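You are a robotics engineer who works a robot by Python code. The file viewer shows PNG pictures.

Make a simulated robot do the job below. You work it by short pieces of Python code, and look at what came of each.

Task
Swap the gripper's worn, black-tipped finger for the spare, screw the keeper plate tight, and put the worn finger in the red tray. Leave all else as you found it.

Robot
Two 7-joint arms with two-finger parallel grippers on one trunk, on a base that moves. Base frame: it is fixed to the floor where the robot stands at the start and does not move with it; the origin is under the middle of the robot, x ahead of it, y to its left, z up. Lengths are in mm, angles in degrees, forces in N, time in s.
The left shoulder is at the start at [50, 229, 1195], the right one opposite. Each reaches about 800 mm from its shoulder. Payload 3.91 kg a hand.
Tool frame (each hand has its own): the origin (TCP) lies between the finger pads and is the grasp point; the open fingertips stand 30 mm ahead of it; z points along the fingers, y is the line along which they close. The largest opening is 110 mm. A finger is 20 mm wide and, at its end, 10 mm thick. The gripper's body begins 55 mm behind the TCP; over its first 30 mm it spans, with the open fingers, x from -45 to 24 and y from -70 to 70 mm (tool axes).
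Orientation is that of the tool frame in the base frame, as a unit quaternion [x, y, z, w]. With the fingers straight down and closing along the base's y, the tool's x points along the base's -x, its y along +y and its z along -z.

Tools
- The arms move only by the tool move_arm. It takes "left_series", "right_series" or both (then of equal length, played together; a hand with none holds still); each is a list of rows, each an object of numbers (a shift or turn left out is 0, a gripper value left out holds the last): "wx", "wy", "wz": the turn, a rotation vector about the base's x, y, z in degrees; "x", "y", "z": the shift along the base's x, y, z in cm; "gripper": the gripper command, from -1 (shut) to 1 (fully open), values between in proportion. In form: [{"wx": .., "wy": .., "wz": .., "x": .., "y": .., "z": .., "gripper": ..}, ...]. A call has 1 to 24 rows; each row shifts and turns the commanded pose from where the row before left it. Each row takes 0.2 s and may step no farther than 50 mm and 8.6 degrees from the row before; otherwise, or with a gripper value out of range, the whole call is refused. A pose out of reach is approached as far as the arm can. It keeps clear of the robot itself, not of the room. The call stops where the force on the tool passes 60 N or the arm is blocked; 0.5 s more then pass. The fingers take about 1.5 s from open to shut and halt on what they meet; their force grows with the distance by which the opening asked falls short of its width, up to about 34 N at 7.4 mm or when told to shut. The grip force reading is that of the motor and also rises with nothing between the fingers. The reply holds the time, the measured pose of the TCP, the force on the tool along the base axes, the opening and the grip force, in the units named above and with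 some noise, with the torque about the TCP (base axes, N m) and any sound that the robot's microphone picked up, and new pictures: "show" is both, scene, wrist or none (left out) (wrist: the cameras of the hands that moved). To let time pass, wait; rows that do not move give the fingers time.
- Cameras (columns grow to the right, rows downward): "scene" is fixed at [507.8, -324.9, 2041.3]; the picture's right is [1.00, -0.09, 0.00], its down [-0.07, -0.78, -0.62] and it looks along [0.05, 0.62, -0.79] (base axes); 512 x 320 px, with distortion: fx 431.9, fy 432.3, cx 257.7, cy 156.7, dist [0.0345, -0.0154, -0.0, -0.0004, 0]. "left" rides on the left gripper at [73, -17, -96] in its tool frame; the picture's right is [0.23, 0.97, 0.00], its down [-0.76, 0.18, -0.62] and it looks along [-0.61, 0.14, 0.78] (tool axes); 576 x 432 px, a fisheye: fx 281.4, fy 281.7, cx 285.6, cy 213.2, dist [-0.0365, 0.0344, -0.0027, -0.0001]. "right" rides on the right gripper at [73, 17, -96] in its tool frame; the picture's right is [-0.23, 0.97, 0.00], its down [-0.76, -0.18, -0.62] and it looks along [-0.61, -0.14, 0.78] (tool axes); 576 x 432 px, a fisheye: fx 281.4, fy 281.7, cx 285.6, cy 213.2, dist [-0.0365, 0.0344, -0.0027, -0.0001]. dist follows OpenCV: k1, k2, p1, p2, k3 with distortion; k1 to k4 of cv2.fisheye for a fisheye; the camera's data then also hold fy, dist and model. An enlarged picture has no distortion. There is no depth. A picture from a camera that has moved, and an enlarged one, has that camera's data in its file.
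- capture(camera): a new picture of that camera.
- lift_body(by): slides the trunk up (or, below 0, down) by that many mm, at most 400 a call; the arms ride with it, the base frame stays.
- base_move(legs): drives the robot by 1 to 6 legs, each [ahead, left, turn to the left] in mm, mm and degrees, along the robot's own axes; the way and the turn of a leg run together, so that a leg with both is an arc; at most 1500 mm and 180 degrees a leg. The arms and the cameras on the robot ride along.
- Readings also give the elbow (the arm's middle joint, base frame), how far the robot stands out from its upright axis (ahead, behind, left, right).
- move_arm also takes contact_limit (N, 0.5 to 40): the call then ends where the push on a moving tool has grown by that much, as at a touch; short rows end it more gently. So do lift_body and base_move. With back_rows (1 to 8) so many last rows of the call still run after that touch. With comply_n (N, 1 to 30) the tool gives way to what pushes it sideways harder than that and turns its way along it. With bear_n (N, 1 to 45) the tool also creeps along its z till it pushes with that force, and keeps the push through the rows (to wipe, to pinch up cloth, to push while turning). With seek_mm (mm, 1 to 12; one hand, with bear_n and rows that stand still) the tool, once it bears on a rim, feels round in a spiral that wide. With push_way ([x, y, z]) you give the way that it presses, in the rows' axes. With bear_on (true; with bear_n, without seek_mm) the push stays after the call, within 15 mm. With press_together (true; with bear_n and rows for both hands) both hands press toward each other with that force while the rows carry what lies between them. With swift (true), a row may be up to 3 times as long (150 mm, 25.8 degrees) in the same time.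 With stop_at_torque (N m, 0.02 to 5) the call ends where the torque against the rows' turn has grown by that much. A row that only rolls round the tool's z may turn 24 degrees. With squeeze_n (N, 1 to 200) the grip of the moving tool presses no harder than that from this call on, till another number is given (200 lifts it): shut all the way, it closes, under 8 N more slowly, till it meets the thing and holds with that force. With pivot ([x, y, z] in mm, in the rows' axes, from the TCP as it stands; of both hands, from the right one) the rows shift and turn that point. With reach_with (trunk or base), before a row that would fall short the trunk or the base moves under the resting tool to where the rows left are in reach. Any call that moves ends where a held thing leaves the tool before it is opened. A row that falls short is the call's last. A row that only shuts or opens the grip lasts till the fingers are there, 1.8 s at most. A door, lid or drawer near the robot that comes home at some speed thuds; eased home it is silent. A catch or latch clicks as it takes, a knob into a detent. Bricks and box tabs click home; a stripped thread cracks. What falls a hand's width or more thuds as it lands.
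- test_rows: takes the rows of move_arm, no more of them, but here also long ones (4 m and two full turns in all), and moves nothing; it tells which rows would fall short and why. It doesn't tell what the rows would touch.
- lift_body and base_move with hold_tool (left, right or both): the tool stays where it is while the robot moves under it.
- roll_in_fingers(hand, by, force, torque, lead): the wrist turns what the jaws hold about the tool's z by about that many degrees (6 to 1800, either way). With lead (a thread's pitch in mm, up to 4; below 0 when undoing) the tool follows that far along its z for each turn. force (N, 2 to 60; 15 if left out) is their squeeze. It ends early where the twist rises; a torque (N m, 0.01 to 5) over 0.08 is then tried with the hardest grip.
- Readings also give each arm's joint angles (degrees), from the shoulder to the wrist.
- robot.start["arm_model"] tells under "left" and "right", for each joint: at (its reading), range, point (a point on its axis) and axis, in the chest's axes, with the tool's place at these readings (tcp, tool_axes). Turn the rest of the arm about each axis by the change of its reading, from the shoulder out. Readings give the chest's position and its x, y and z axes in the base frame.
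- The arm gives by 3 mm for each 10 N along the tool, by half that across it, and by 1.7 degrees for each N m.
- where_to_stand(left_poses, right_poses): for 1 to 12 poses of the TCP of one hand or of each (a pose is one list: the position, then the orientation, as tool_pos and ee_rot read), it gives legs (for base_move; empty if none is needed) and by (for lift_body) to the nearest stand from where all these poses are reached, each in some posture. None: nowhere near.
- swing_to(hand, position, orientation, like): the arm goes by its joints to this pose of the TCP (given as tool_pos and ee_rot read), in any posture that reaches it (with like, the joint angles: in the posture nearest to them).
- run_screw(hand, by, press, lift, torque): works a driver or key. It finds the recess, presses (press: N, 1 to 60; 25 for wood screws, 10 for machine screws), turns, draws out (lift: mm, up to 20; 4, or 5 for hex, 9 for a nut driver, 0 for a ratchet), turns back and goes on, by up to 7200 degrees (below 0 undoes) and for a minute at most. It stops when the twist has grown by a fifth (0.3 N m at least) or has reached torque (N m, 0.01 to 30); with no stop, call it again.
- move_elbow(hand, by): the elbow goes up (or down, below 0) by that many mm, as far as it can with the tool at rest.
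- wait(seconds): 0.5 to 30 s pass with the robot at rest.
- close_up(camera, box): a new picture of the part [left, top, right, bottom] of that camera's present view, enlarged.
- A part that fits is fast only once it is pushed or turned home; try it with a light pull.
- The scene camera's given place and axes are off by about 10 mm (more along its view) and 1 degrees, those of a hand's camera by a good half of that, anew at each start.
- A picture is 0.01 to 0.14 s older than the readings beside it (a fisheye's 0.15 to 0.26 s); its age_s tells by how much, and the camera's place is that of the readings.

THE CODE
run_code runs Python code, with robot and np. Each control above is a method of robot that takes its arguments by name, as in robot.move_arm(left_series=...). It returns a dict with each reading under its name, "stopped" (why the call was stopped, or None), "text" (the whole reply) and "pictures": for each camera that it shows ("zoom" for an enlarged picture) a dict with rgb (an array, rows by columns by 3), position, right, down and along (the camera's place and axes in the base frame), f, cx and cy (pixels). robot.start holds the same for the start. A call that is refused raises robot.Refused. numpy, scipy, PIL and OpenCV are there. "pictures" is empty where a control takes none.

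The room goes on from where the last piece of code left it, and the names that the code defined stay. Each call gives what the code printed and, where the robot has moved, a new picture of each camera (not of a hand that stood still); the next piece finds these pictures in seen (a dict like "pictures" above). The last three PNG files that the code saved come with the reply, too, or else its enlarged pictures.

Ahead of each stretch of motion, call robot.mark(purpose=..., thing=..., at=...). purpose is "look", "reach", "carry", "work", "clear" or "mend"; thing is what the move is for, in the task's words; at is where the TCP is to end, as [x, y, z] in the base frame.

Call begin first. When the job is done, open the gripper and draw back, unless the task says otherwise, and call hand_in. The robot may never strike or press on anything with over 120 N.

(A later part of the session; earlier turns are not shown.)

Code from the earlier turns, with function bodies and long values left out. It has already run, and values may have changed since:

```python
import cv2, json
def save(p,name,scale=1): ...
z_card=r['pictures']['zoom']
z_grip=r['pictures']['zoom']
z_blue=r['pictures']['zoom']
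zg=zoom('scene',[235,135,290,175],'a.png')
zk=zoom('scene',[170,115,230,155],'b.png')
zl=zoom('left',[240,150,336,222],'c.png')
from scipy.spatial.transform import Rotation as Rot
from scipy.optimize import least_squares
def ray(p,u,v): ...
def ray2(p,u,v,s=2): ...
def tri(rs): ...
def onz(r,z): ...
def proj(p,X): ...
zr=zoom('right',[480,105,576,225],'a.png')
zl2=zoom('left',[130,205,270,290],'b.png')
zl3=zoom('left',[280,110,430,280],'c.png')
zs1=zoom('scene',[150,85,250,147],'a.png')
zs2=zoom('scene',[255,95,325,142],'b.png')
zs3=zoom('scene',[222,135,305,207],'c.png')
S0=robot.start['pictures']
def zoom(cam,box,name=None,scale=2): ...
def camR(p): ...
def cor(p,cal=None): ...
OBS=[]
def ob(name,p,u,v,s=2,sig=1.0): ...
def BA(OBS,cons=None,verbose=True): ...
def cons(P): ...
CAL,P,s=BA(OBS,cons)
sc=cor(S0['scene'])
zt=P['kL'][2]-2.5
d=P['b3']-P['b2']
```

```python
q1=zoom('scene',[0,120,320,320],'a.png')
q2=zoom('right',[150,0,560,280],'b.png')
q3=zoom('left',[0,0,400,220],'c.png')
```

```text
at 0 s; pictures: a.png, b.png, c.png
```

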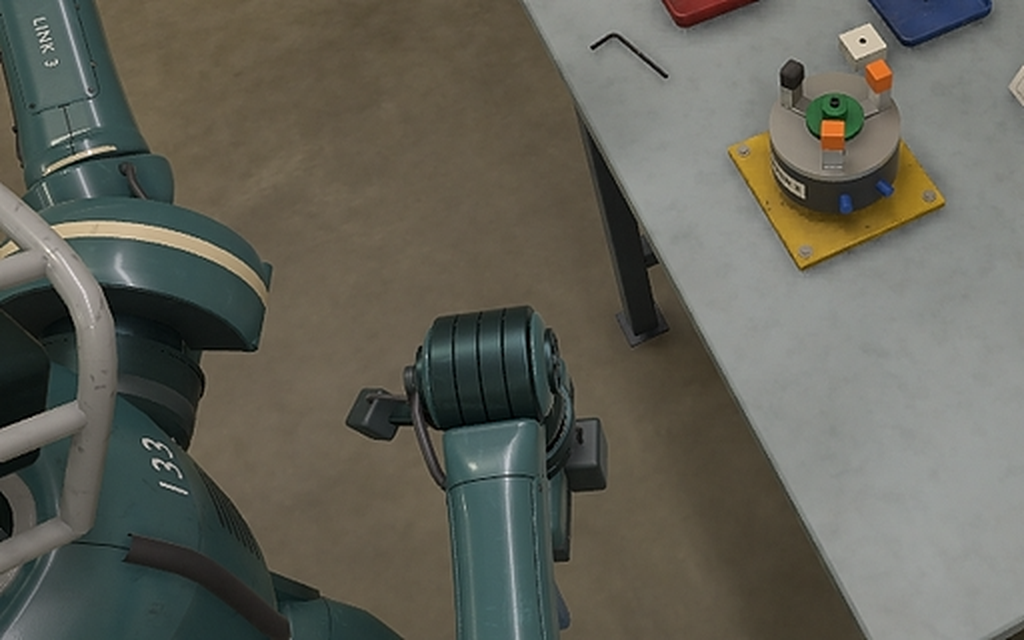

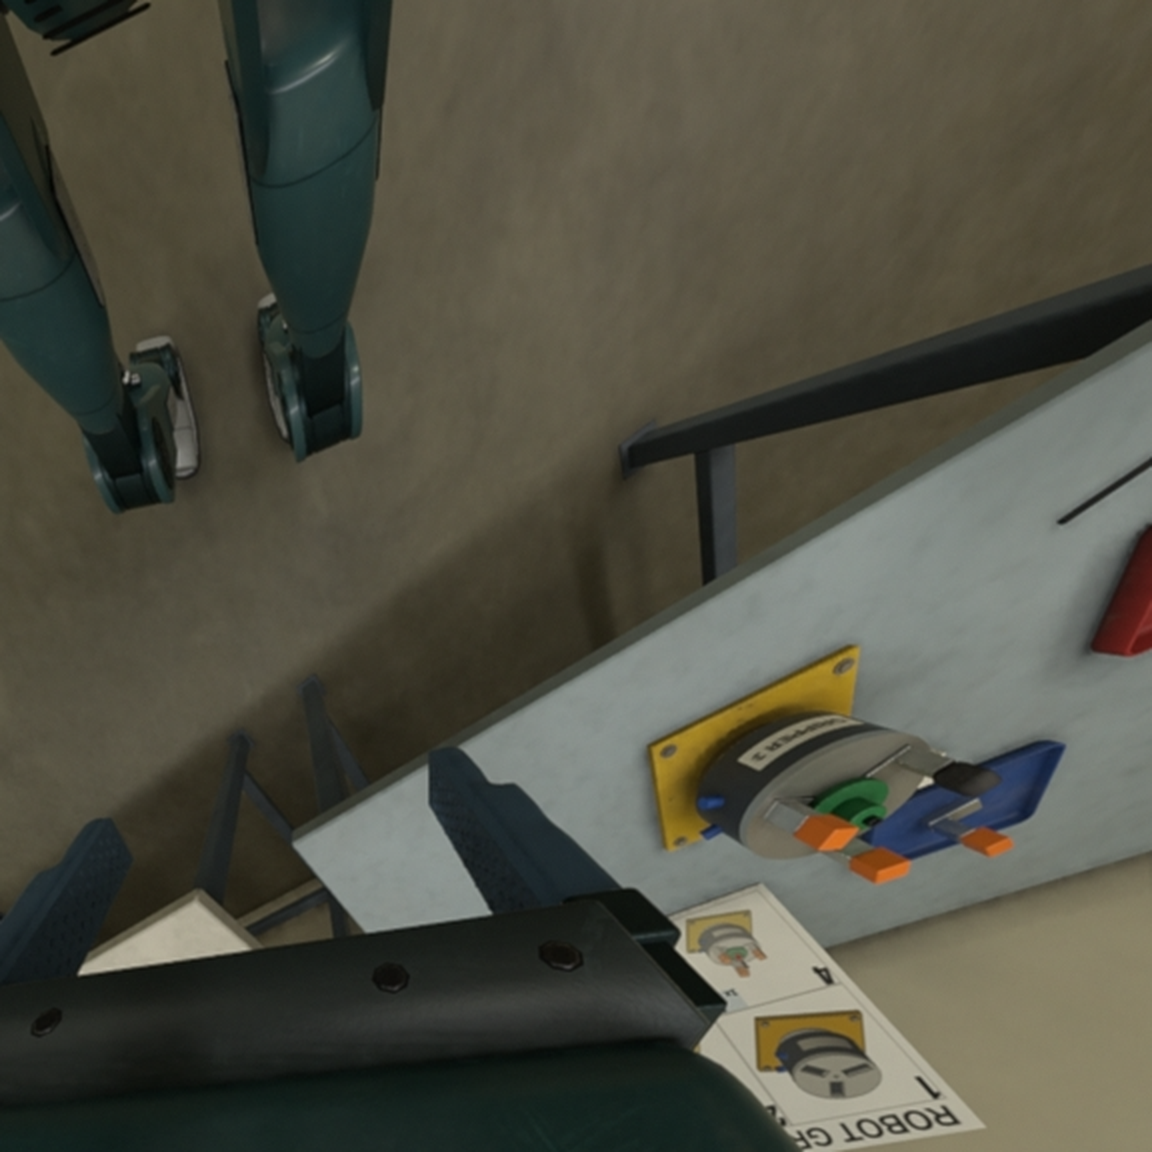

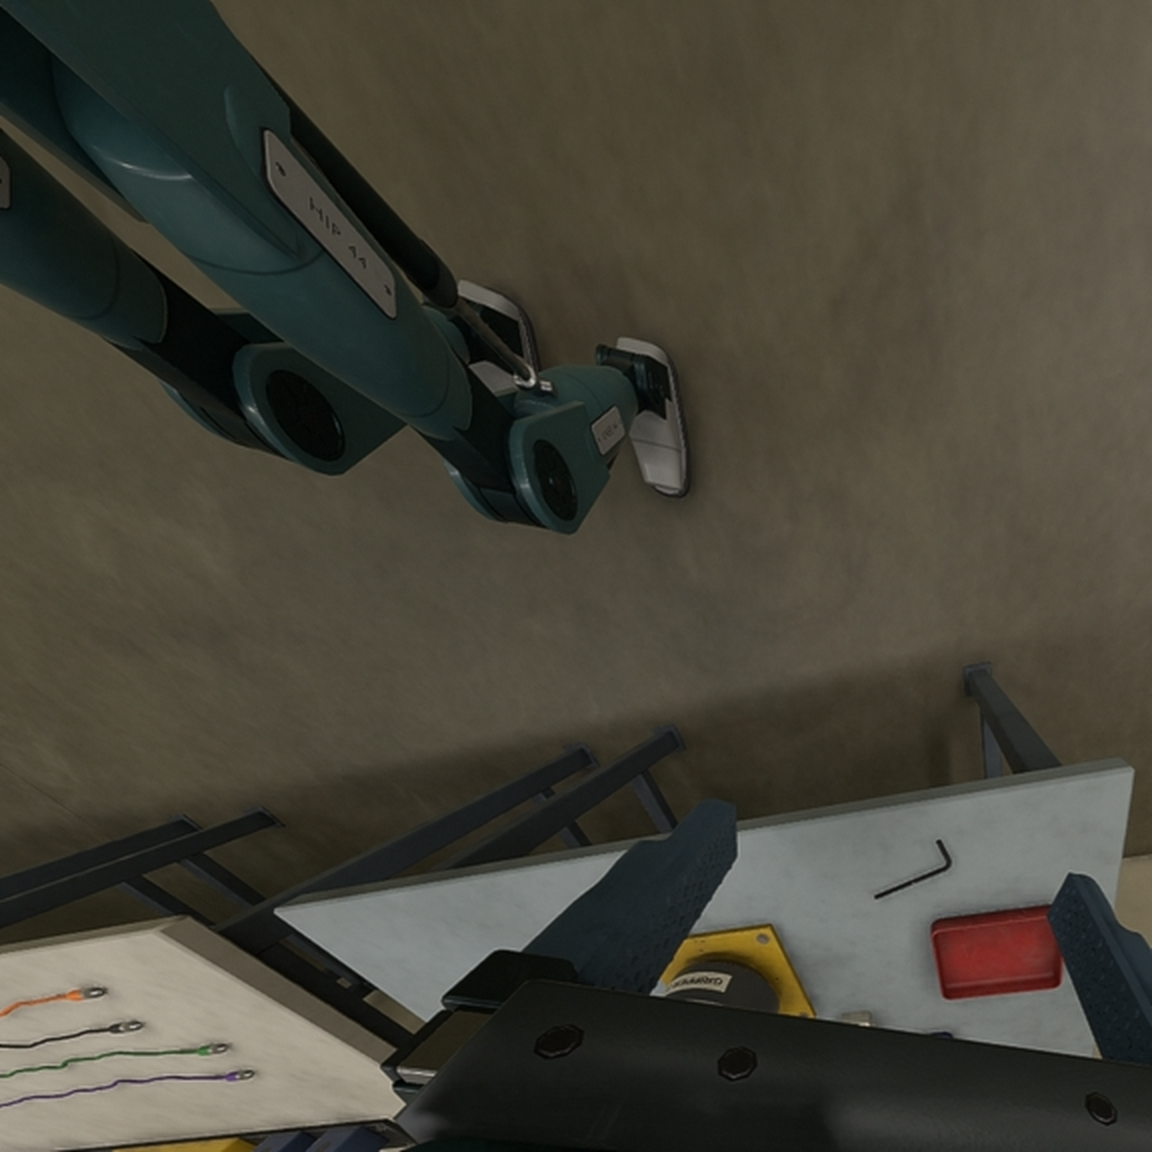

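```python
AM=robot.start['arm_model']
def fk(h,q):
    m=AM[h]; R=np.eye(3); t=np.zeros(3); pts=[]
    for i in range(7):
        a=np.array(m['axis'][i]); a=a/np.linalg.norm(a); p=np.array(m['point'][i]); pts.append(R@p+t)
        Ri=Rot.from_rotvec(a*np.radians(q[i]-m['at'][i])).as_matrix()
        t=R@(p-Ri@p)+t; R=R@Ri
    return R@np.array(m['tcp'])+t, R@np.array(m['tool_axes']).T, pts
def Rz(a): return Rot.from_euler('z',a,degrees=True).as_matrix()
def Rdown(az): return Rz(az-180)@np.diag([-1.,1,-1])
def ik(h,pos,R,stand,q0=None,w=0.02):
    x,y,hd,z=stand; Rc=Rz(hd); p=Rc.T@(np.array(pos)-[x,y,z]); Rl=Rc.T@R
    rg=np.array(AM[h]['range']); mid=rg.mean(1); half=(rg[:,1]-rg[:,0])/2
    q0=np.array(AM[h]['at'] if q0 is None else q0)
    def f(q):
        t,Rr,pts=fk(h,q)
        return np.concatenate([t-p,3*np.degrees(Rot.from_matrix(Rr@Rl.T).as_rotvec()),1.0*((q-mid)/half)**5,w*(q-q0)/10])
    s=least_squares(f,np.clip(q0,rg[:,0]+.1,rg[:,1]-.1),bounds=(rg[:,0],rg[:,1]),max_nfev=60)
    return s.x,np.linalg.norm(s.fun[:6]),Rc@fk(h,s.x)[2][3]+[x,y,z]
U=Rz(22.7)[:,0];V=Rz(22.7)[:,1];C0=P['scr']*[1,1,0]
blk=onz(ray2(cor(zs2),245,516),852+25); print('blk',blk)
red=onz(ray2(cor(zs1),715,270),855); print('red',red)
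for (u,v,hd) in [(-440,80,12),(-430,60,15),(-450,100,8)]:
    b=C0+u*U+v*V; st=(b[0],b[1],hd,1240); print(np.array(st))
    q=None
    for n,pos,az in [('key',[385,700,882],130),('screw',[580,519,1008],180),('blk',blk+[0,0,70],180),('worn',[542,547,1010],143),('red',red+[0,0,80],220),('spare',[709,769,935],314.6),('ins',[542,547,1010],143)]:
        q,e,el=ik('left',pos,Rdown(az),st,q); print(n,q.round(),round(e,1),el.round())
    q,e,el=ik('right',[580,519,1075],Rdown(220),st); print('R',q.round(),round(e,1),el.round())
```

```text
blk [626.52 687.49 877.  ]
red [448.11 834.31 855.  ]
[ 143.54  423.15   12.   1240.  ]
key [ 53.  61. -88. 130.  57. -79.   9.] 0.0 [ 221.  942. 1141.]
screw [ 90.  14. -98.  90.  90. -82.  64.] 0.0 [ 431.  777. 1238.]
blk [ 82.  31. -96.  80.  85. -78.  38.] 0.0 [ 383.  853. 1199.]
worn [  93.   22. -101.  102.   91.  -80.   31.] 0.0 [ 413.  813. 1253.]
red [ 70.  73. -89. 113.  77. -76.  70.] 0.0 [ 188.  963. 1203.]
spare [ 77.  19. -86.  40.  82. -81. 144.] 0.0 [ 414.  798. 1175.]
ins [  93.   22. -101.  102.   91.  -80.   31.] 0.0 [ 413.  814. 1252.]
R [ 102.   13. -100.   90.  -78.   83. -133.] 0.0 [ 545.  222. 1299.]
[ 160.48  408.56   15.   1240.  ]
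key [ 53.  62. -87. 130.  57. -79.   6.] 0.0 [ 207.  932. 1142.]
screw [ 91.  14. -99.  93.  91. -81.  64.] 0.0 [ 430.  776. 1244.]
blk [ 82.  30. -97.  81.  85. -78.  37.] 0.0 [ 380.  847. 1199.]
worn [  93.   22. -101.  104.   91.  -80.   30.] 0.0 [ 410.  812. 1254.]
red [ 71.  72. -90. 112.  77. -76.  67.] 0.0 [ 181.  949. 1202.]
spare [ 77.  18. -87.  41.  82. -81. 143.] 0.0 [ 414.  793. 1176.]
ins [  93.   22. -101.  104.   91.  -80.   30.] 0.0 [ 410.  812. 1253.]
R [ 103.   15. -101.   94.  -78.   82. -128.] 0.0 [ 572.  221. 1302.]
[ 126.6   437.74    8.   1240.  ]
key [ 53.  62. -87. 130.  57. -79.  13.] 0.0 [ 236.  952. 1142.]
screw [ 91.  16. -98.  89.  91. -82.  65.] 0.0 [ 436.  779. 1241.]
blk [ 82.  33. -96.  80.  85. -78.  40.] 0.0 [ 388.  860. 1199.]
worn [  93.   23. -101.  101.   91.  -80.   32.] 0.0 [ 419.  816. 1252.]
red [ 69.  75. -88. 115.  77. -75.  73.] 0.0 [ 195.  976. 1205.]
spare [ 77.  22. -84.  42.  81. -81. 146.] 0.0 [ 415.  809. 1174.]
ins [  93.   23. -101.  101.   91.  -80.   32.] 0.0 [ 419.  817. 1251.]
R [ 101.   10.  -99.   84.  -79.   84. -139.] 0.0 [ 514.  227. 1294.]
at 0 s; pictures: none, as the robot has not moved
```

```python
def unit(a): a=np.array(a,float); return a/np.linalg.norm(a)
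def hand_R(az,tilt):
    e=Rz(az)[:,0]; k=np.array([0,0,1.]); t=np.radians(tilt)
    zL=e*np.sin(t)-k*np.cos(t); xL=e*np.cos(t)+k*np.sin(t); RL=np.stack([xL,np.cross(zL,xL),zL],1)
    zR=-xL; xR=Rz(az-90)[:,0]; RR=np.stack([xR,np.cross(zR,xR),zR],1)
    return RL,RR
st=(143.5,423,12,1195)
qk,e,el=ik('left',[385,700,882],Rdown(130),st);print(qk.round(),e)
for az in (235,250,265):
  for tilt in (35,45):
    RL,RR=hand_R(az,tilt); pL=np.array([500,620,1080.]); pR=pL+RL@[60,0,27.5]
    q,e,el=ik('left',pL,RL,st,qk); q2,e2,el2=ik('right',pR,RR,st)
    print(az,tilt,q.round(),round(e,1),el.round(),'|',q2.round(),round(e2,1),el2.round())
q=qk
for n,pos,az in [('screw',[580,519,1008],180),('blk',blk+[0,0,70],180),('worn',[542,547,1010],143),('worn',[542,547,1100],143),('red',red+[0,0,80],220),('spare',[709,769,935],314.6)]:
    q,e,el=ik('left',pos,Rdown(az),st,q); print(n,q.round(),round(e,1),el.round())
q,e,el=ik('right',[580,519,1100],Rdown(160),st); print('R',q.round(),round(e,1),el.round())
```

```text
[ 57.  63. -84. 134.  64. -84.  10.] 0.018913553706246748
235 35 [ 93.  44. -87. 100. 128. -89. 100.] 0.0 [ 334.  903. 1210.] | [ 102.   17.  -98.  136. -141.   71.    0.] 0.0 [ 544.  198. 1256.]
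235 45 [ 86.  44. -81.  96. 133. -92.  98.] 0.0 [ 334.  904. 1181.] | [ 107.   16.  -93.  130. -122.   69.   -8.] 0.0 [ 539.  203. 1280.]
250 35 [ 89.  49. -81. 106. 123. -83. 115.] 0.0 [ 313.  918. 1194.] | [  79.   28.  -79.  134. -135.   64.  -37.] 0.0 [ 539.  140. 1145.]
250 45 [ 78.  49. -71. 103. 127. -84. 112.] 0.0 [ 307.  920. 1158.] | [  94.   25.  -85.  129. -117.   63.  -37.] 0.0 [ 545.  158. 1218.]
265 35 [ 90.  54. -82. 112. 119. -74. 130.] 0.0 [ 291.  931. 1197.] | [  74.   33.  -73.  127. -114.   52.  -68.] 0.0 [ 527.  113. 1127.]
265 45 [ 75.  55. -68. 111. 122. -75. 126.] 0.0 [ 279.  934. 1154.] | [  86.   29.  -78.  123. -104.   58.  -66.] 0.0 [ 541.  135. 1181.]
screw [ 98.  14. -99.  91.  97. -83.  63.] 0.0 [ 429.  777. 1233.]
blk [ 89.  32. -99.  82.  90. -80.  39.] 0.0 [ 383.  857. 1187.]
worn [ 101.   22. -101.  103.   98.  -81.   30.] 0.0 [ 409.  813. 1245.]
worn [ 114.   21. -101.  100.  112.  -84.   26.] 0.0 [ 391.  806. 1312.]
red [ 81.  74. -93. 116.  83. -80.  70.] 0.0 [ 183.  965. 1178.]
spare [ 85.  21. -94.  45.  91. -82. 146.] 0.0 [ 414.  810. 1166.]
R [ 114.   12. -103.   87.  -66.   84.  -77.] 0.0 [ 526.  224. 1315.]
at 0 s; pictures: none, as the robot has not moved
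```

```python
robot.mark(purpose='reach',thing='hex key',at=[385,700,882])
r=robot.base_move(legs=[[188,390,12]]); print(r['text']); LAST=r
```

```text
time_s: 4.2
left_tool_pos: [197.2, 1102.7, 1142.8]
left_ee_rot: [-0.106, 0.994, 0.0, 0.0]
left_ft_force: [-0.5, 0.7, 0.3]
left_moment: [0.01, -0.01, 0.0]
left_gripper_width: 110.2
left_grasp_force: 0.1
left_joint angles: [43.7, 123.2, -50.5, 82.7, 113.3, -91.3, -31.6]
left_elbow: [-9.3, 880.7, 1316.5]
right_tool_pos: [482.1, 511.0, 1195.7]
right_ee_rot: [-0.105, 0.994, 0.001, 0.0]
right_ft_force: [-0.4, 0.2, 0.0]
right_moment: [0.01, 0.03, 0.0]
right_gripper_width: 109.9
right_grasp_force: 0.0
right_joint angles: [103.8, 7.0, -69.2, 95.1, -73.3, 110.4, -86.3]
right_elbow: [538.5, 236.5, 1279.0]
trunk travel left (down, up): [-415.0, 88.0]
robot x, y, heading: [145.6, 406.5, 12.4]
stands out: [413.0, 295.0, 740.0, 306.0]
chest position: [145.1, 406.2, 1196.5]
chest axes: [[0.9779, 0.2093, -0.0001], [-0.2093, 0.9779, -0.0002], [0.0, 0.0003, 1.0]]
at 4 s; pictures: scene, right, left
```

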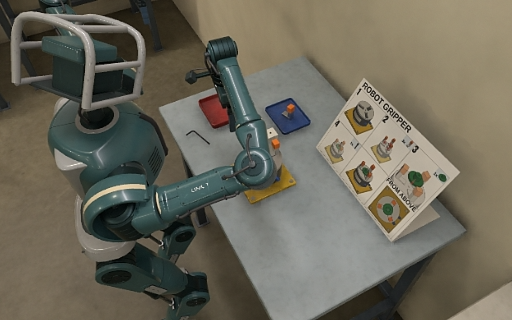

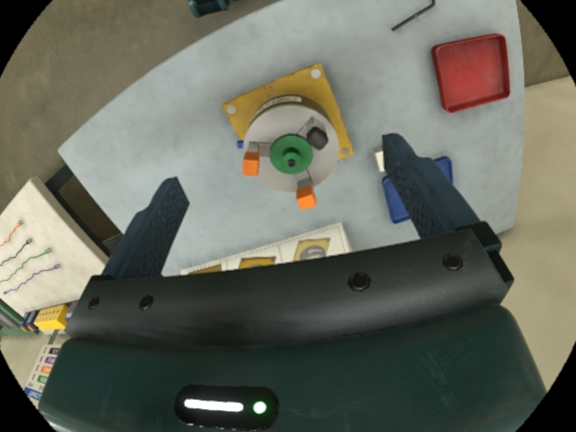

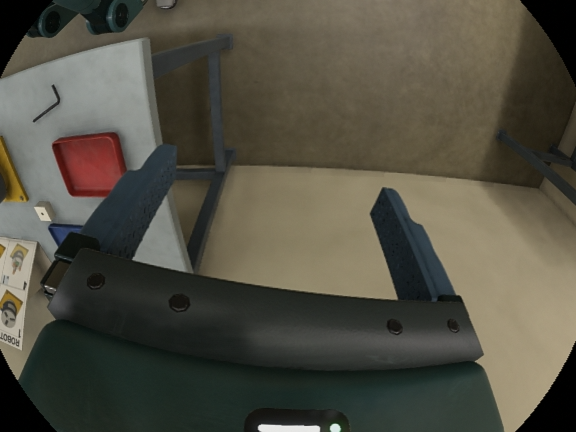

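```python
r1=zoom('right',[215,60,360,215],'a.png')
r2=zoom('right',[252,112,332,192],'b.png')
l1=zoom('left',[15,70,80,135],'c.png')
```

```text
at 4 s; pictures: a.png, b.png, c.png
```

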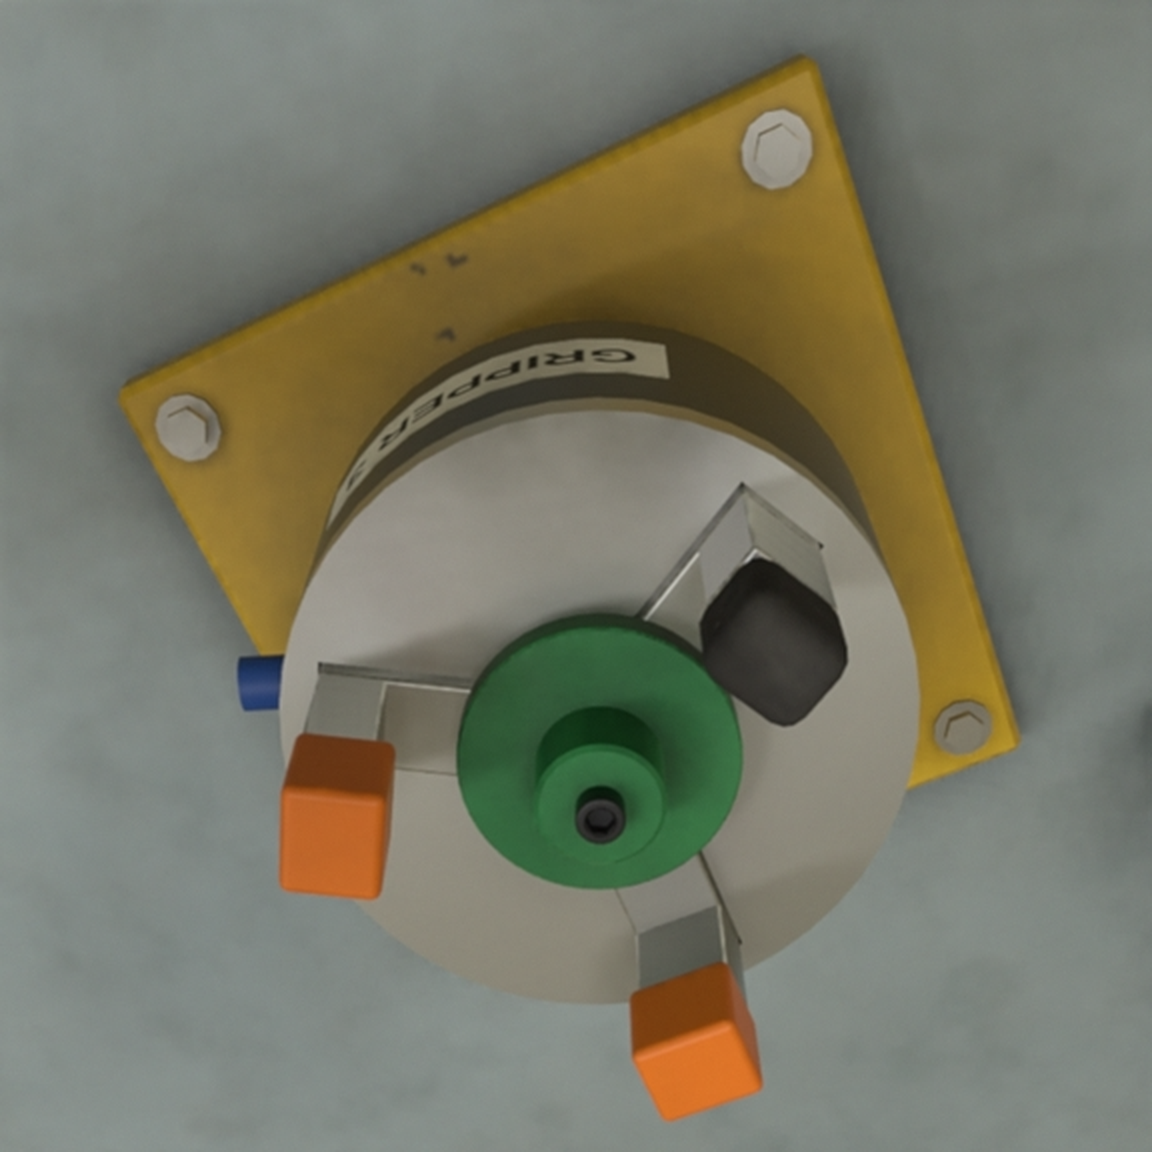

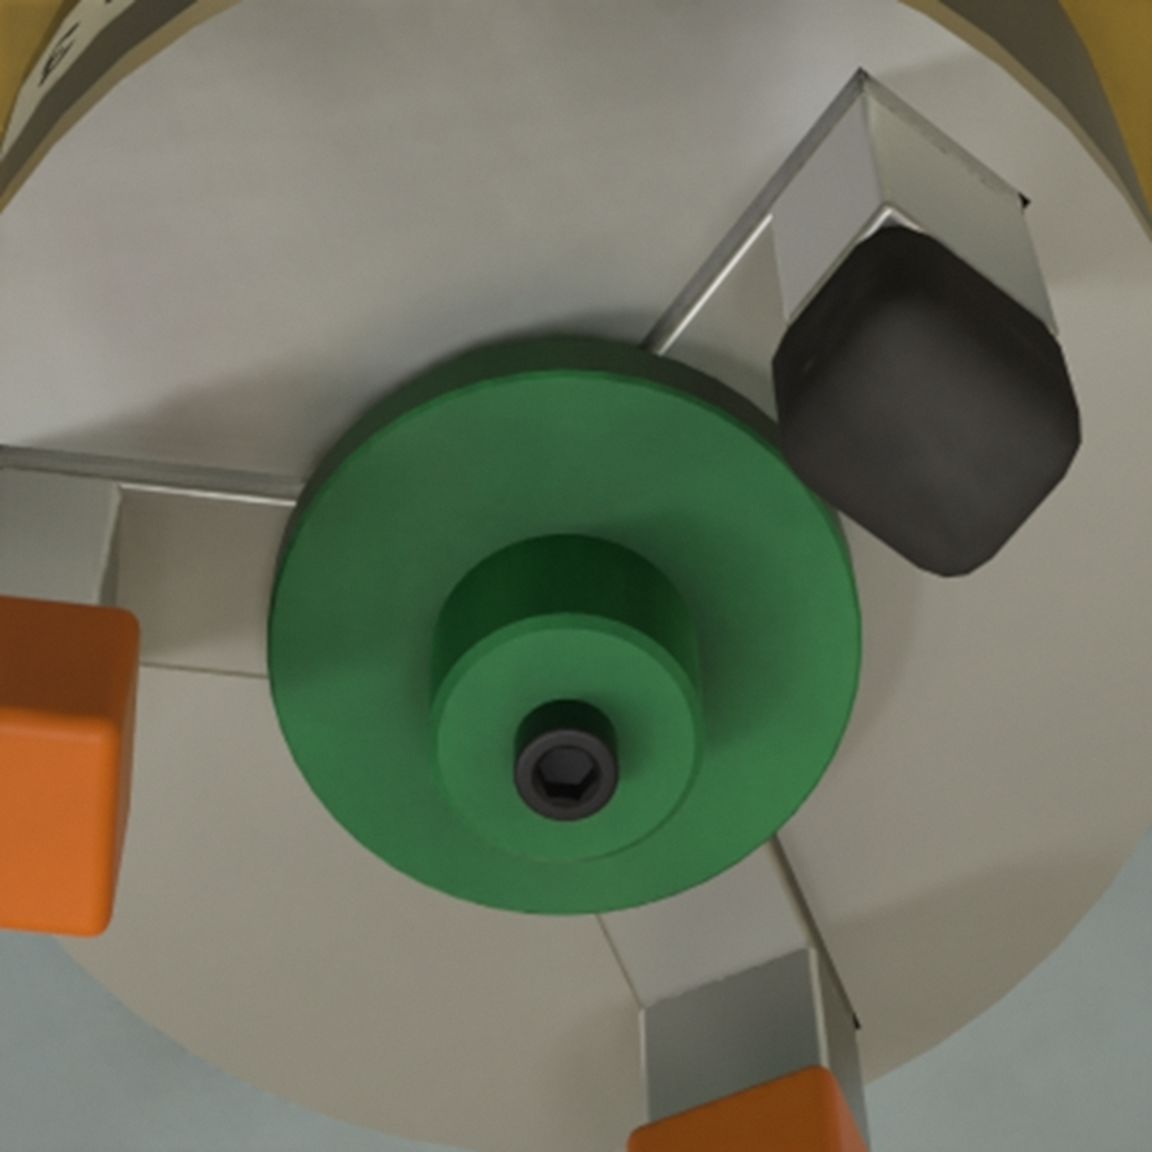

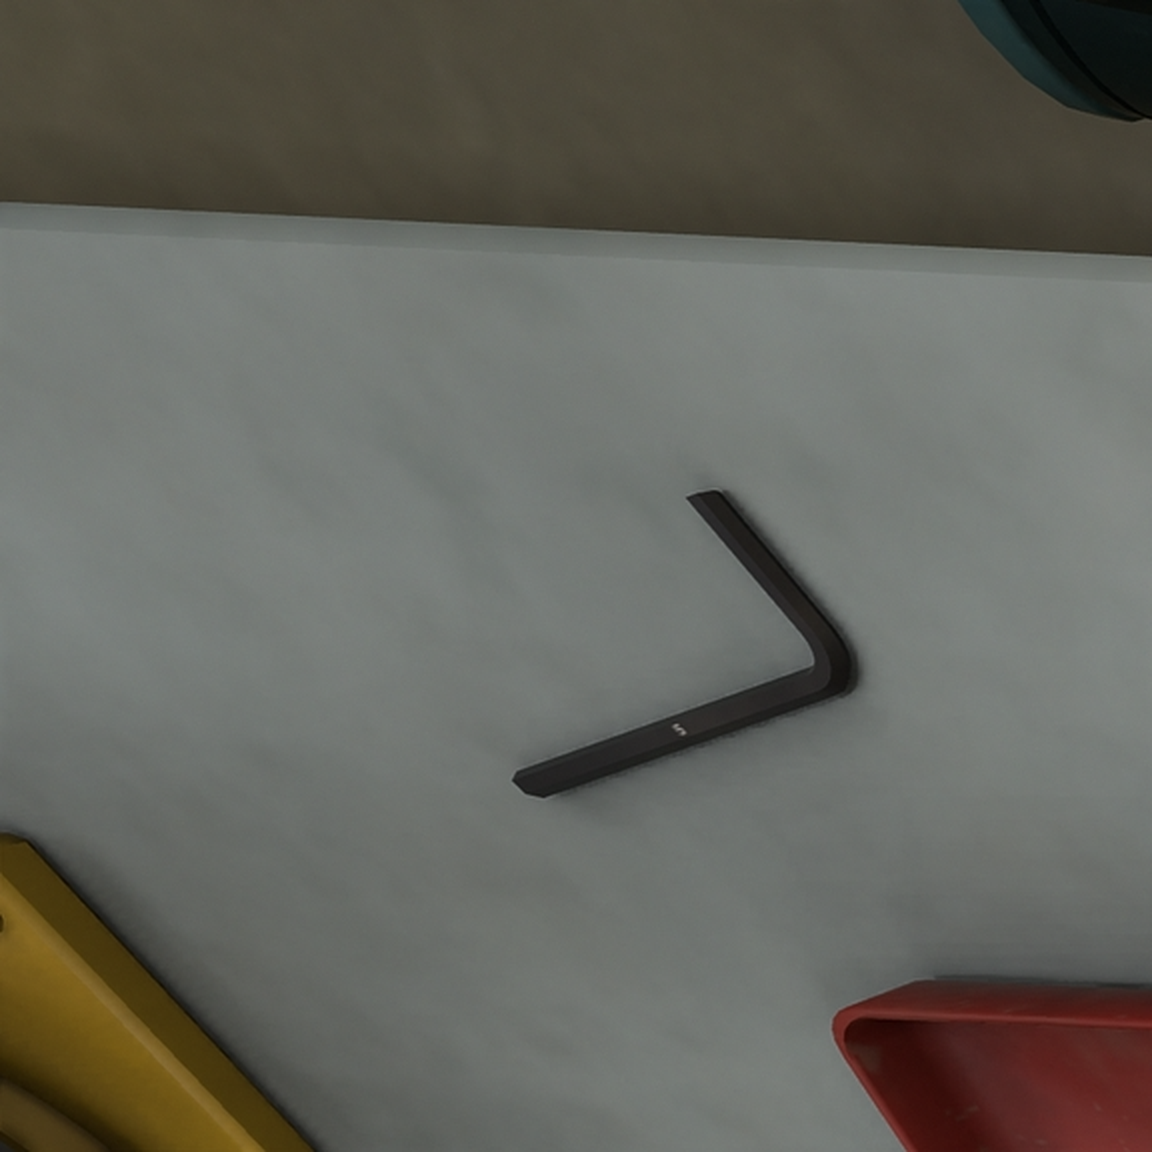

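```python
r3=zoom('right',[380,0,445,50],'a.png')
l2=zoom('left',[0,170,75,245],'b.png')
r4=zoom('right',[280,150,304,174],'c.png')
```

```text
at 4 s; pictures: a.png, b.png, c.png
```

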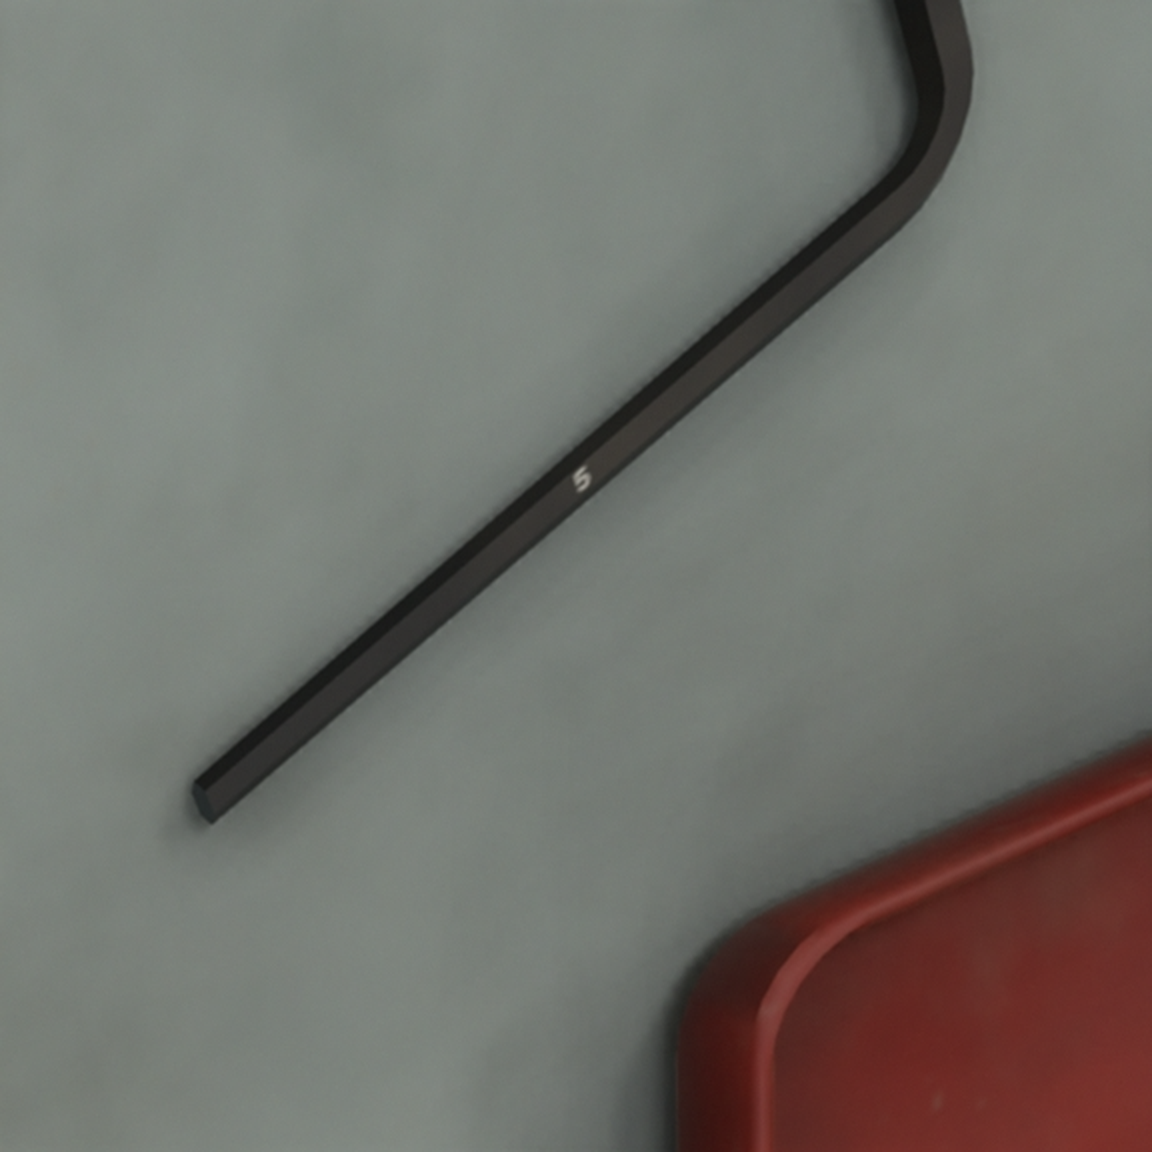

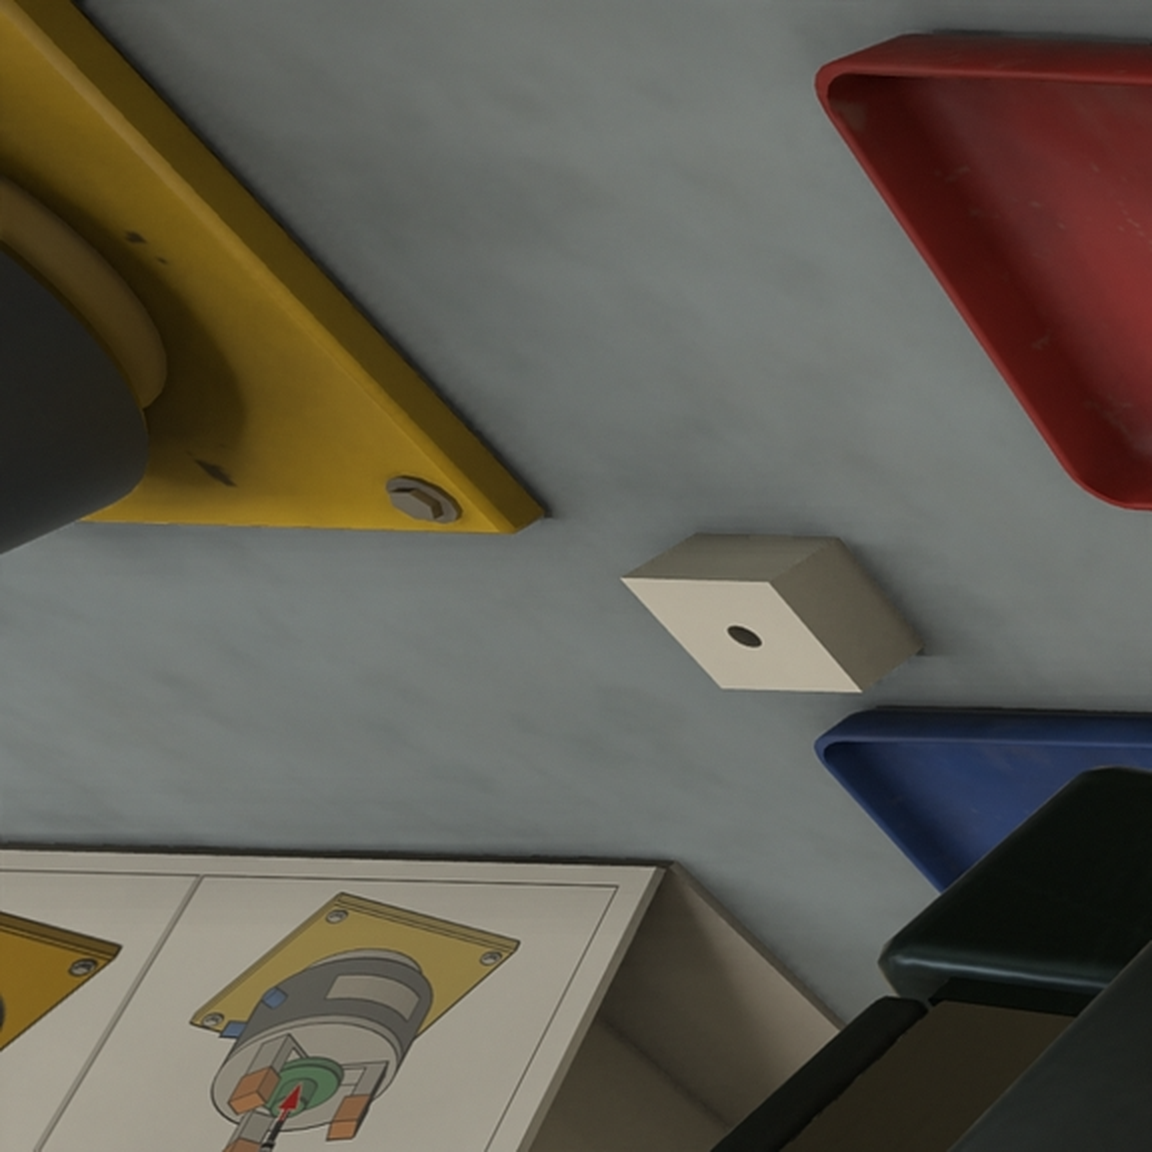

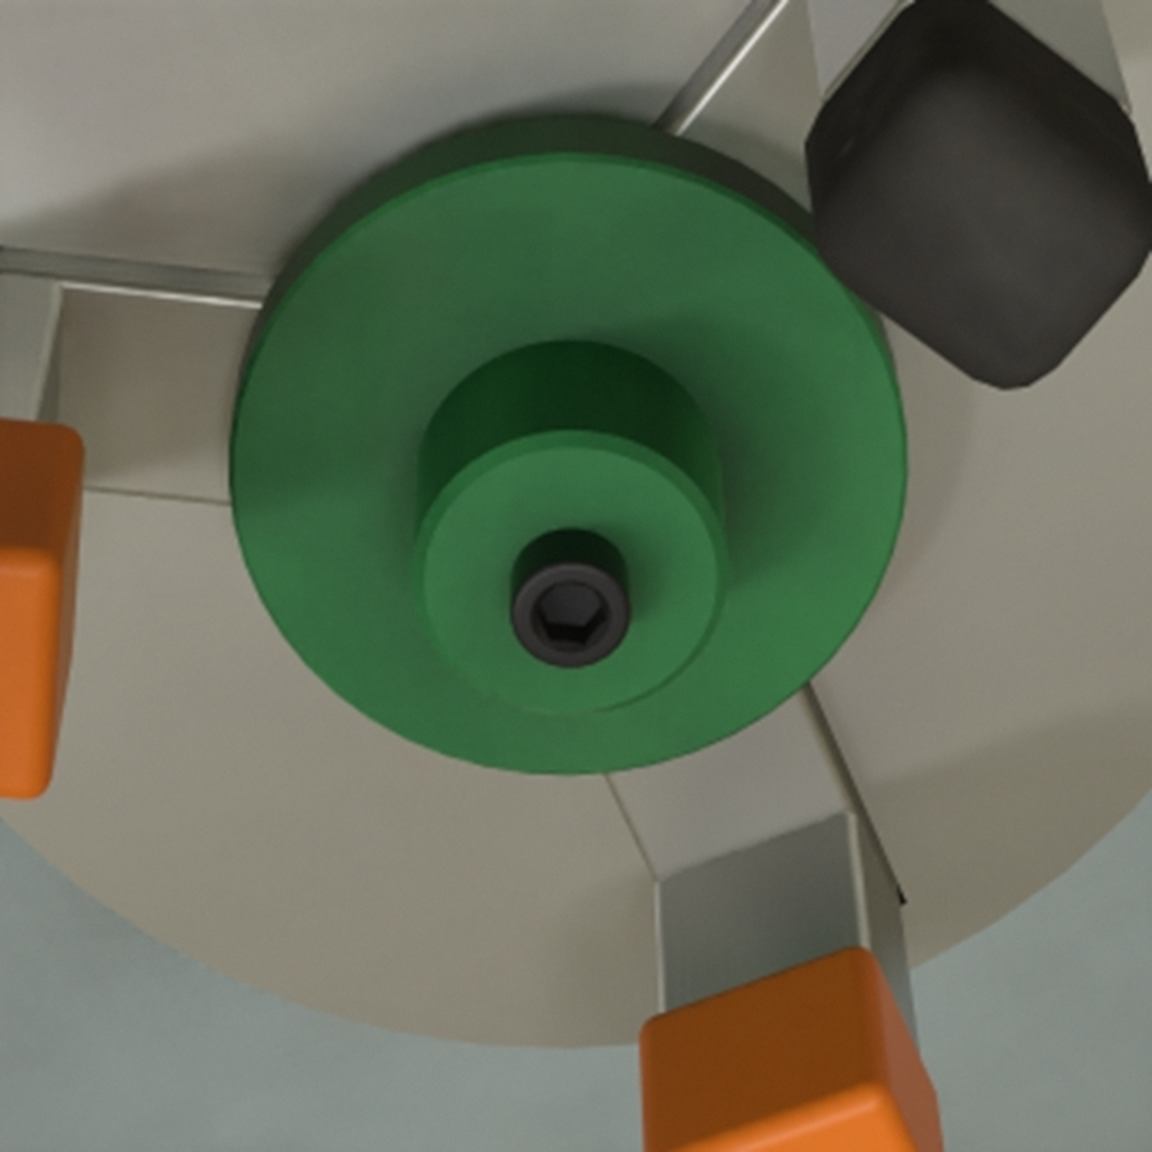

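```python
ob('b1',r1,777,152);ob('b2',r1,187,429);ob('b4',r1,963,729);ob('m1',r1,447,334);ob('m2',r1,455,260)
ob('o1',r1,332,843,sig=1.5);ob('o2',r1,697,1070,sig=1.5);ob('scr',r1,601,820);ob('scr',r2,567,774);ob('scr',r4,571,614)
ob('kL',r3,203,802);ob('k5',r3,582,479);ob('k5',l1,678,730)
ob('b4',l2,415,503);ob('blk',l2,744,636);ob('blk',zs2,245,516)
ob('bc1',l2,622,578);ob('bc1',zs2,216,594);ob('bc2',l2,770,582);ob('bc2',zs2,144,493);ob('bc3',l2,862,692);ob('bc3',zs2,275,440)
ob('pw1',r1,742,484);ob('pw1',r2,861,68);ob('pw1',zg,231,288);ob('pw2',r1,823,546);ob('pw2',r2,1030,202)
ob('pa1',r1,319,662);ob('pa1',zg,439,606);ob('pb1',r1,742,943);ob('pb1',zg,780,300)
def BA(OBS,cons=None,verbose=True,show=None):
    names=sorted({o[0] for o in OBS}); cams=['scene','left','right']
    pics=[];
    for o in OBS:
        if not any(o[1] is p for p in pics): pics.append(o[1])
    grp=[];gi=[]
    for p in pics:
        for i,g in enumerate(grp):
            if g['cam']==p['cam'] and np.linalg.norm(g['position']-p['position'])<1.5 and np.linalg.norm(g['along']-p['along'])<.005: gi.append(i);break
        else: gi.append(len(grp)); grp.append(p)
    X0=[]
    for n in names:
        rs=[ray(cor(o[1]),o[2],o[3]) for o in OBS if o[0]==n]
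        X0.append(P[n] if n in P else (tri(rs)[0] if np.ptp([r[0] for r in rs],axis=0).max()>20 else onz(rs[0],945)))
    pi=np.array([[i for i,p in enumerate(pics) if p is o[1]][0] for o in OBS]); ni=np.array([names.index(o[0]) for o in OBS])
    ci=np.array([cams.index(o[1]['cam']) for o in OBS]); g=np.array(gi)[pi]
    R=np.array([camR(o[1]) for o in OBS]); T=np.array([o[1]['position'] for o in OBS])
    dd=np.array([camR(o[1]).T@ray(o[1],o[2],o[3])[1] for o in OBS]); uv=dd[:,:2]/dd[:,2:]
    W=np.array([o[1]['f']/o[4] for o in OBS]); nG=len(grp); X0=np.array(X0)
    x0=np.concatenate([CAL[c] for c in cams]+[np.zeros(6*nG),X0.ravel()])
    def f(x):
        cal=x[:18].reshape(3,6); nu=x[18:18+6*nG].reshape(-1,6); X=x[18+6*nG:].reshape(-1,3)
        d=cal[ci]+nu[g]
        c=np.einsum('nji,nj->ni',R,X[ni]-T)-d[:,3:]
        c=Rot.from_rotvec(np.radians(d[:,:3])).inv().apply(c)
        r=[((c[:,:2]/c[:,2:]-uv)*W[:,None]).ravel(),cal[0]/[.6,.6,.6,6,6,12],(cal[1:]/[.35,.35,.35,3.5,3.5,5]).ravel(),(nu/[.08,.08,.08,.5,.5,.5]).ravel(),((X-X0)/300).ravel()]
        if cons: r.append(cons(dict(zip(names,X))))
        return np.concatenate(r)
    s=least_squares(f,x0,x_scale='jac'); x=s.x
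    cal={c:x[6*i:6*i+6] for i,c in enumerate(cams)}; Pn=dict(zip(names,x[18+6*nG:].reshape(-1,3)))
    sd=np.sqrt(np.diag(np.linalg.inv(s.jac.T@s.jac)))
    if verbose:
        print('cost',s.cost)
        for i,c in enumerate(cams): print(c,cal[c],sd[6*i:6*i+6])
        for i,n in enumerate(names):
            if show is None or n in show: print(n,Pn[n],sd[18+6*nG+3*i:][:3])
        e=np.linalg.norm(s.fun[:2*len(OBS)].reshape(-1,2),axis=1); print('worst',[(OBS[i][0],i,round(e[i],1)) for i in np.argsort(-e)[:4]])
    return cal,Pn,s
def cons(P): return [(P['b1'][2]-P['b2'][2])/.2,(P['b1'][2]-P['b3'][2])/.2,(P['b1'][2]-P['b4'][2])/.2,(P['kL'][2]-P['kS'][2])/.3,(P['kL'][2]-2.5-P['tc'][2])/1.5,(P['o1'][2]-P['o2'][2])/.4,(P['m1'][2]-P['m3'][2])/.2]+list(((P['b1']+P['b3'])/2-P['scr'])[:2]/.3)+[(P['pw1'][2]-P[k][2])/.15 for k in('pw2','pa1','pb1')]+[(P['blk'][2]-P[k][2])/.15 for k in('bc1','bc2','bc3')]
CAL,P,s=BA(OBS,cons)
print([p['position'] for p in (r1,r2,r3,r4)])
c=cor(r4); hx=[onz(ray2(c,*uv),P['scr'][2]) for uv in [(533,614),(552,645),(591,644),(609,612)]]
cc=onz(ray2(c,571,614),P['scr'][2])
for h in hx: d=h-cc; print(np.hypot(*d[:2]),np.degrees(np.arctan2(d[1],d[0]))%60)
```

```text
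cost 309.87819006814914
scene [  0.45  -0.03  -0.37 -10.59  14.39  -0.79] [0.15 0.17 0.16 4.11 3.7  4.87]
left [-0.06 -0.21  0.05  1.7   0.37 -0.12] [0.24 0.19 0.13 2.48 2.71 3.37]
right [-0.21  0.09 -0.57  2.71  4.53  0.33] [0.16 0.14 0.11 2.55 2.6  3.31]
b1 [488.02 557.51 867.86] [3.15 2.67 3.41]
b2 [544.07 425.21 867.83] [3.26 2.78 3.41]
b3 [675.5  481.73 867.98] [3.45 2.87 3.42]
b4 [620.9  613.41 867.84] [3.46 2.88 3.42]
bc1 [617.98 666.28 876.08] [3.45 2.88 3.44]
bc2 [602.37 703.05 876.07] [3.43 2.85 3.44]
bc3 [638.87 718.36 876.16] [3.52 2.89 3.44]
blk [628.2  692.17 876.12] [3.48 2.88 3.44]
k5 [378.12 712.93 856.14] [3.04 2.58 3.36]
kL [408.07 676.33 853.81] [3.08 2.6  3.4 ]
kS [323.73 726.51 853.56] [2.96 2.55 3.41]
m1 [524.76 485.97 865.15] [3.23 2.74 3.41]
m2 [509.24 488.59 865.28] [3.2  2.72 3.41]
m3 [609.67 450.82 865.15] [3.41 2.89 3.42]
o1 [ 573.99  470.22 1006.71] [3.21 2.75 3.29]
o2 [ 625.52  538.29 1006.83] [3.33 2.82 3.3 ]
pa1 [565.49 464.18 945.  ] [3.22 2.75 3.32]
pb1 [638.72 546.5  944.15] [3.39 2.83 3.32]
pw1 [530.8  547.19 944.71] [3.15 2.68 3.32]
pw2 [543.74 563.43 944.71] [3.18 2.7  3.32]
scr [581.15 519.25 986.32] [3.24 2.72 3.28]
sp [710.06 774.95 921.01] [3.93 4.59 4.57]
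spc [709.37 759.92 873.55] [3.8  3.74 4.15]
spd [680.73 789.18 872.39] [3.75 3.79 4.17]
tc [217.19 880.78 850.99] [3.07 3.15 3.71]
worst [('pb1', np.int64(65), np.float64(14.3)), ('pb1', np.int64(64), np.float64(13.3)), ('pw1', np.int64(59), np.float64(7.6)), ('pa1', np.int64(63), np.float64(6.3))]
[array([ 406.9,  512.4, 1292.6]), array([ 406.9,  512.4, 1292.6]), array([ 406.9,  512.4, 1292.6]), array([ 406.9,  512.4, 1292.6])]
3.067059976115221 29.443291011769787
3.202022703487478 31.3547717294625
3.1950916833672203 30.63427537460803
3.069057184506698 32.829173156404735
at 4 s; pictures: none, as the robot has not moved
```

```python
OBS[:]=[(('pb2',)+o[1:]) if (o[0]=='pb1' and o[1] is r1) else o for o in OBS]
cons0=cons
def cons(P): return cons0(P)+[(P['pw1'][2]-P['pb2'][2])/.15]
CAL,P,s=BA(OBS,cons)
def pose(h,r=None):
    r=r or LAST; return np.array(r[h+'_tool_pos'],float),Rot.from_quat(r[h+'_ee_rot']).as_matrix()
def gcmd(w): return float(np.clip(w/55.-1,-1,1))
def path_rows(p0,R0,wps,n=None,step=40,ang=7.5,grip=None,ease=True):
    # wps: list of (pos,R); smooth curve through them
    ps=np.array([p0]+[np.array(w[0],float) for w in wps]); Rs=[R0]+[w[1] for w in wps]
    dense=[];
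    for i in range(len(wps)):
        rv=Rot.from_matrix(Rs[i+1]@Rs[i].T).as_rotvec()
        for t in np.linspace(0,1,101)[(1 if i else 0):]:
            dense.append((ps[i]+(ps[i+1]-ps[i])*t,Rot.from_rotvec(rv*t).as_matrix()@Rs[i]))
    cost=[0]
    for a,b in zip(dense,dense[1:]):
        cost.append(cost[-1]+max(np.linalg.norm(b[0]-a[0])/step,np.degrees(Rot.from_matrix(b[1]@a[1].T).magnitude())/ang,1e-9))
    cost=np.array(cost); n=n or max(1,int(np.ceil(cost[-1])))
    rows=[];pp,Rp=p0,R0
    for k in range(1,n+1):
        x=np.interp(cost[-1]*k/n,cost,np.arange(len(cost))); i=min(int(x),len(cost)-2); f=x-i
        p=dense[i][0]*(1-f)+dense[i+1][0]*f; R=Rot.from_rotvec(Rot.from_matrix(dense[i+1][1]@dense[i][1].T).as_rotvec()*f).as_matrix()@dense[i][1]
        d=(p-pp)/10; w=np.degrees(Rot.from_matrix(R@Rp.T).as_rotvec())
        row=dict(x=float(d[0]),y=float(d[1]),z=float(d[2]),wx=float(w[0]),wy=float(w[1]),wz=float(w[2]))
        if grip is not None: row['gripper']=gcmd(grip)
        rows.append(row); pp,Rp=p,R
    return rows
def brief(r,hs=('left','right')):
    print('t',r['time_s'],'stopped',r['stopped'])
    for h in hs:
        p,R=pose(h,r); print(h,p,'az %.2f'%(np.degrees(np.arctan2(R[1,0],R[0,0]))%360),'z',np.round(R[:,2],4).tolist(),'F',r[h+'_ft_force'],'M',r[h+'_moment'],'w',r[h+'_gripper_width'],'g',r[h+'_grasp_force'],'q',np.round(r[h+'_joint angles']).tolist())
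    known=tuple(k for k in robot.start.keys())
    for l in r['text'].splitlines():
        if not l.startswith(known): print('  >',l)
    print('chest',r['chest position'])
def do(r,hs=('left','right')):
    global LAST; LAST=r; brief(r,hs); return r
def go(h,wps,n=None,step=40,ang=7.5,grip=None,test=False,still=0,**kw):
    rows=path_rows(*pose(h),wps,n,step,ang,grip)+[{} for _ in range(still)]
    if test: print(len(rows),robot.test_rows(**{h+'_series':rows})['text']); return
    return do(robot.move_arm(**{h+'_series':rows},**kw),(h,))
kd=unit((P['k5']-P['kL'])*[1,1,0]); kaz=np.degrees(np.arctan2(kd[1],kd[0])); print(kaz,(P['kS']-P['kL'])@kd,np.cross(kd,P['kS']-P['kL']))
kg=P['kL']+kd*28
go('left',[([330,800,1010],Rdown(145)),([kg[0],kg[1],935],Rdown(kaz))],grip=26,test=True)
```

```text
cost 12.415538066196762
scene [-0.04 -0.47  0.35 -3.    6.09 -6.54] [0.15 0.17 0.17 4.13 3.74 4.91]
left [ 0.25 -0.02  0.18  0.43 -2.41 -1.73] [0.24 0.19 0.13 2.48 2.72 3.37]
right [ 0.3  -0.01 -0.66  1.65  3.29  0.88] [0.16 0.14 0.11 2.55 2.6  3.31]
b1 [484.09 556.41 863.31] [3.15 2.67 3.42]
b2 [539.87 423.5  863.31] [3.27 2.78 3.42]
b3 [672.42 479.69 863.32] [3.45 2.88 3.43]
b4 [616.36 612.19 863.31] [3.47 2.88 3.43]
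bc1 [614.43 663.98 870.71] [3.45 2.88 3.45]
bc2 [598.9  700.75 870.71] [3.43 2.85 3.45]
bc3 [635.6  715.95 870.75] [3.52 2.9  3.46]
blk [624.79 689.82 870.73] [3.49 2.89 3.45]
k5 [373.02 711.83 853.88] [3.04 2.58 3.37]
kL [403.   675.08 851.52] [3.08 2.6  3.41]
kS [318.75 725.7  851.43] [2.97 2.55 3.42]
m1 [520.48 484.4  860.94] [3.23 2.74 3.42]
m2 [504.92 487.04 861.17] [3.21 2.72 3.42]
m3 [604.91 448.11 860.94] [3.42 2.89 3.43]
o1 [ 571.51  469.02 1002.13] [3.21 2.75 3.31]
o2 [ 623.26  537.14 1002.1 ] [3.34 2.82 3.31]
pa1 [560.81 461.46 946.63] [3.22 2.75 3.32]
pb1 [636.15 531.51 946.62] [3.39 2.9  3.32]
pb2 [628.09 550.2  946.62] [3.43 2.83 3.32]
pw1 [525.6  545.12 946.62] [3.15 2.68 3.32]
pw2 [538.05 561.5  946.62] [3.18 2.69 3.32]
scr [578.22 518.01 982.11] [3.24 2.73 3.29]
sp [707.54 772.69 914.9 ] [3.92 4.56 4.58]
spc [706.03 756.89 867.77] [3.8  3.72 4.16]
spd [677.4  786.29 866.86] [3.74 3.77 4.18]
tc [212.37 881.21 849.  ] [3.07 3.16 3.71]
worst [('o1', np.int64(26), np.float64(1.0)), ('o1', np.int64(25), np.float64(0.9)), ('tc', np.int64(23), np.float64(0.9)), ('scr', np.int64(14), np.float64(0.9))]
129.21533700471218 92.48565680560434 [-0.08 -0.06 33.27]
13 every row is in reach
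at 4 s; pictures: scene
```

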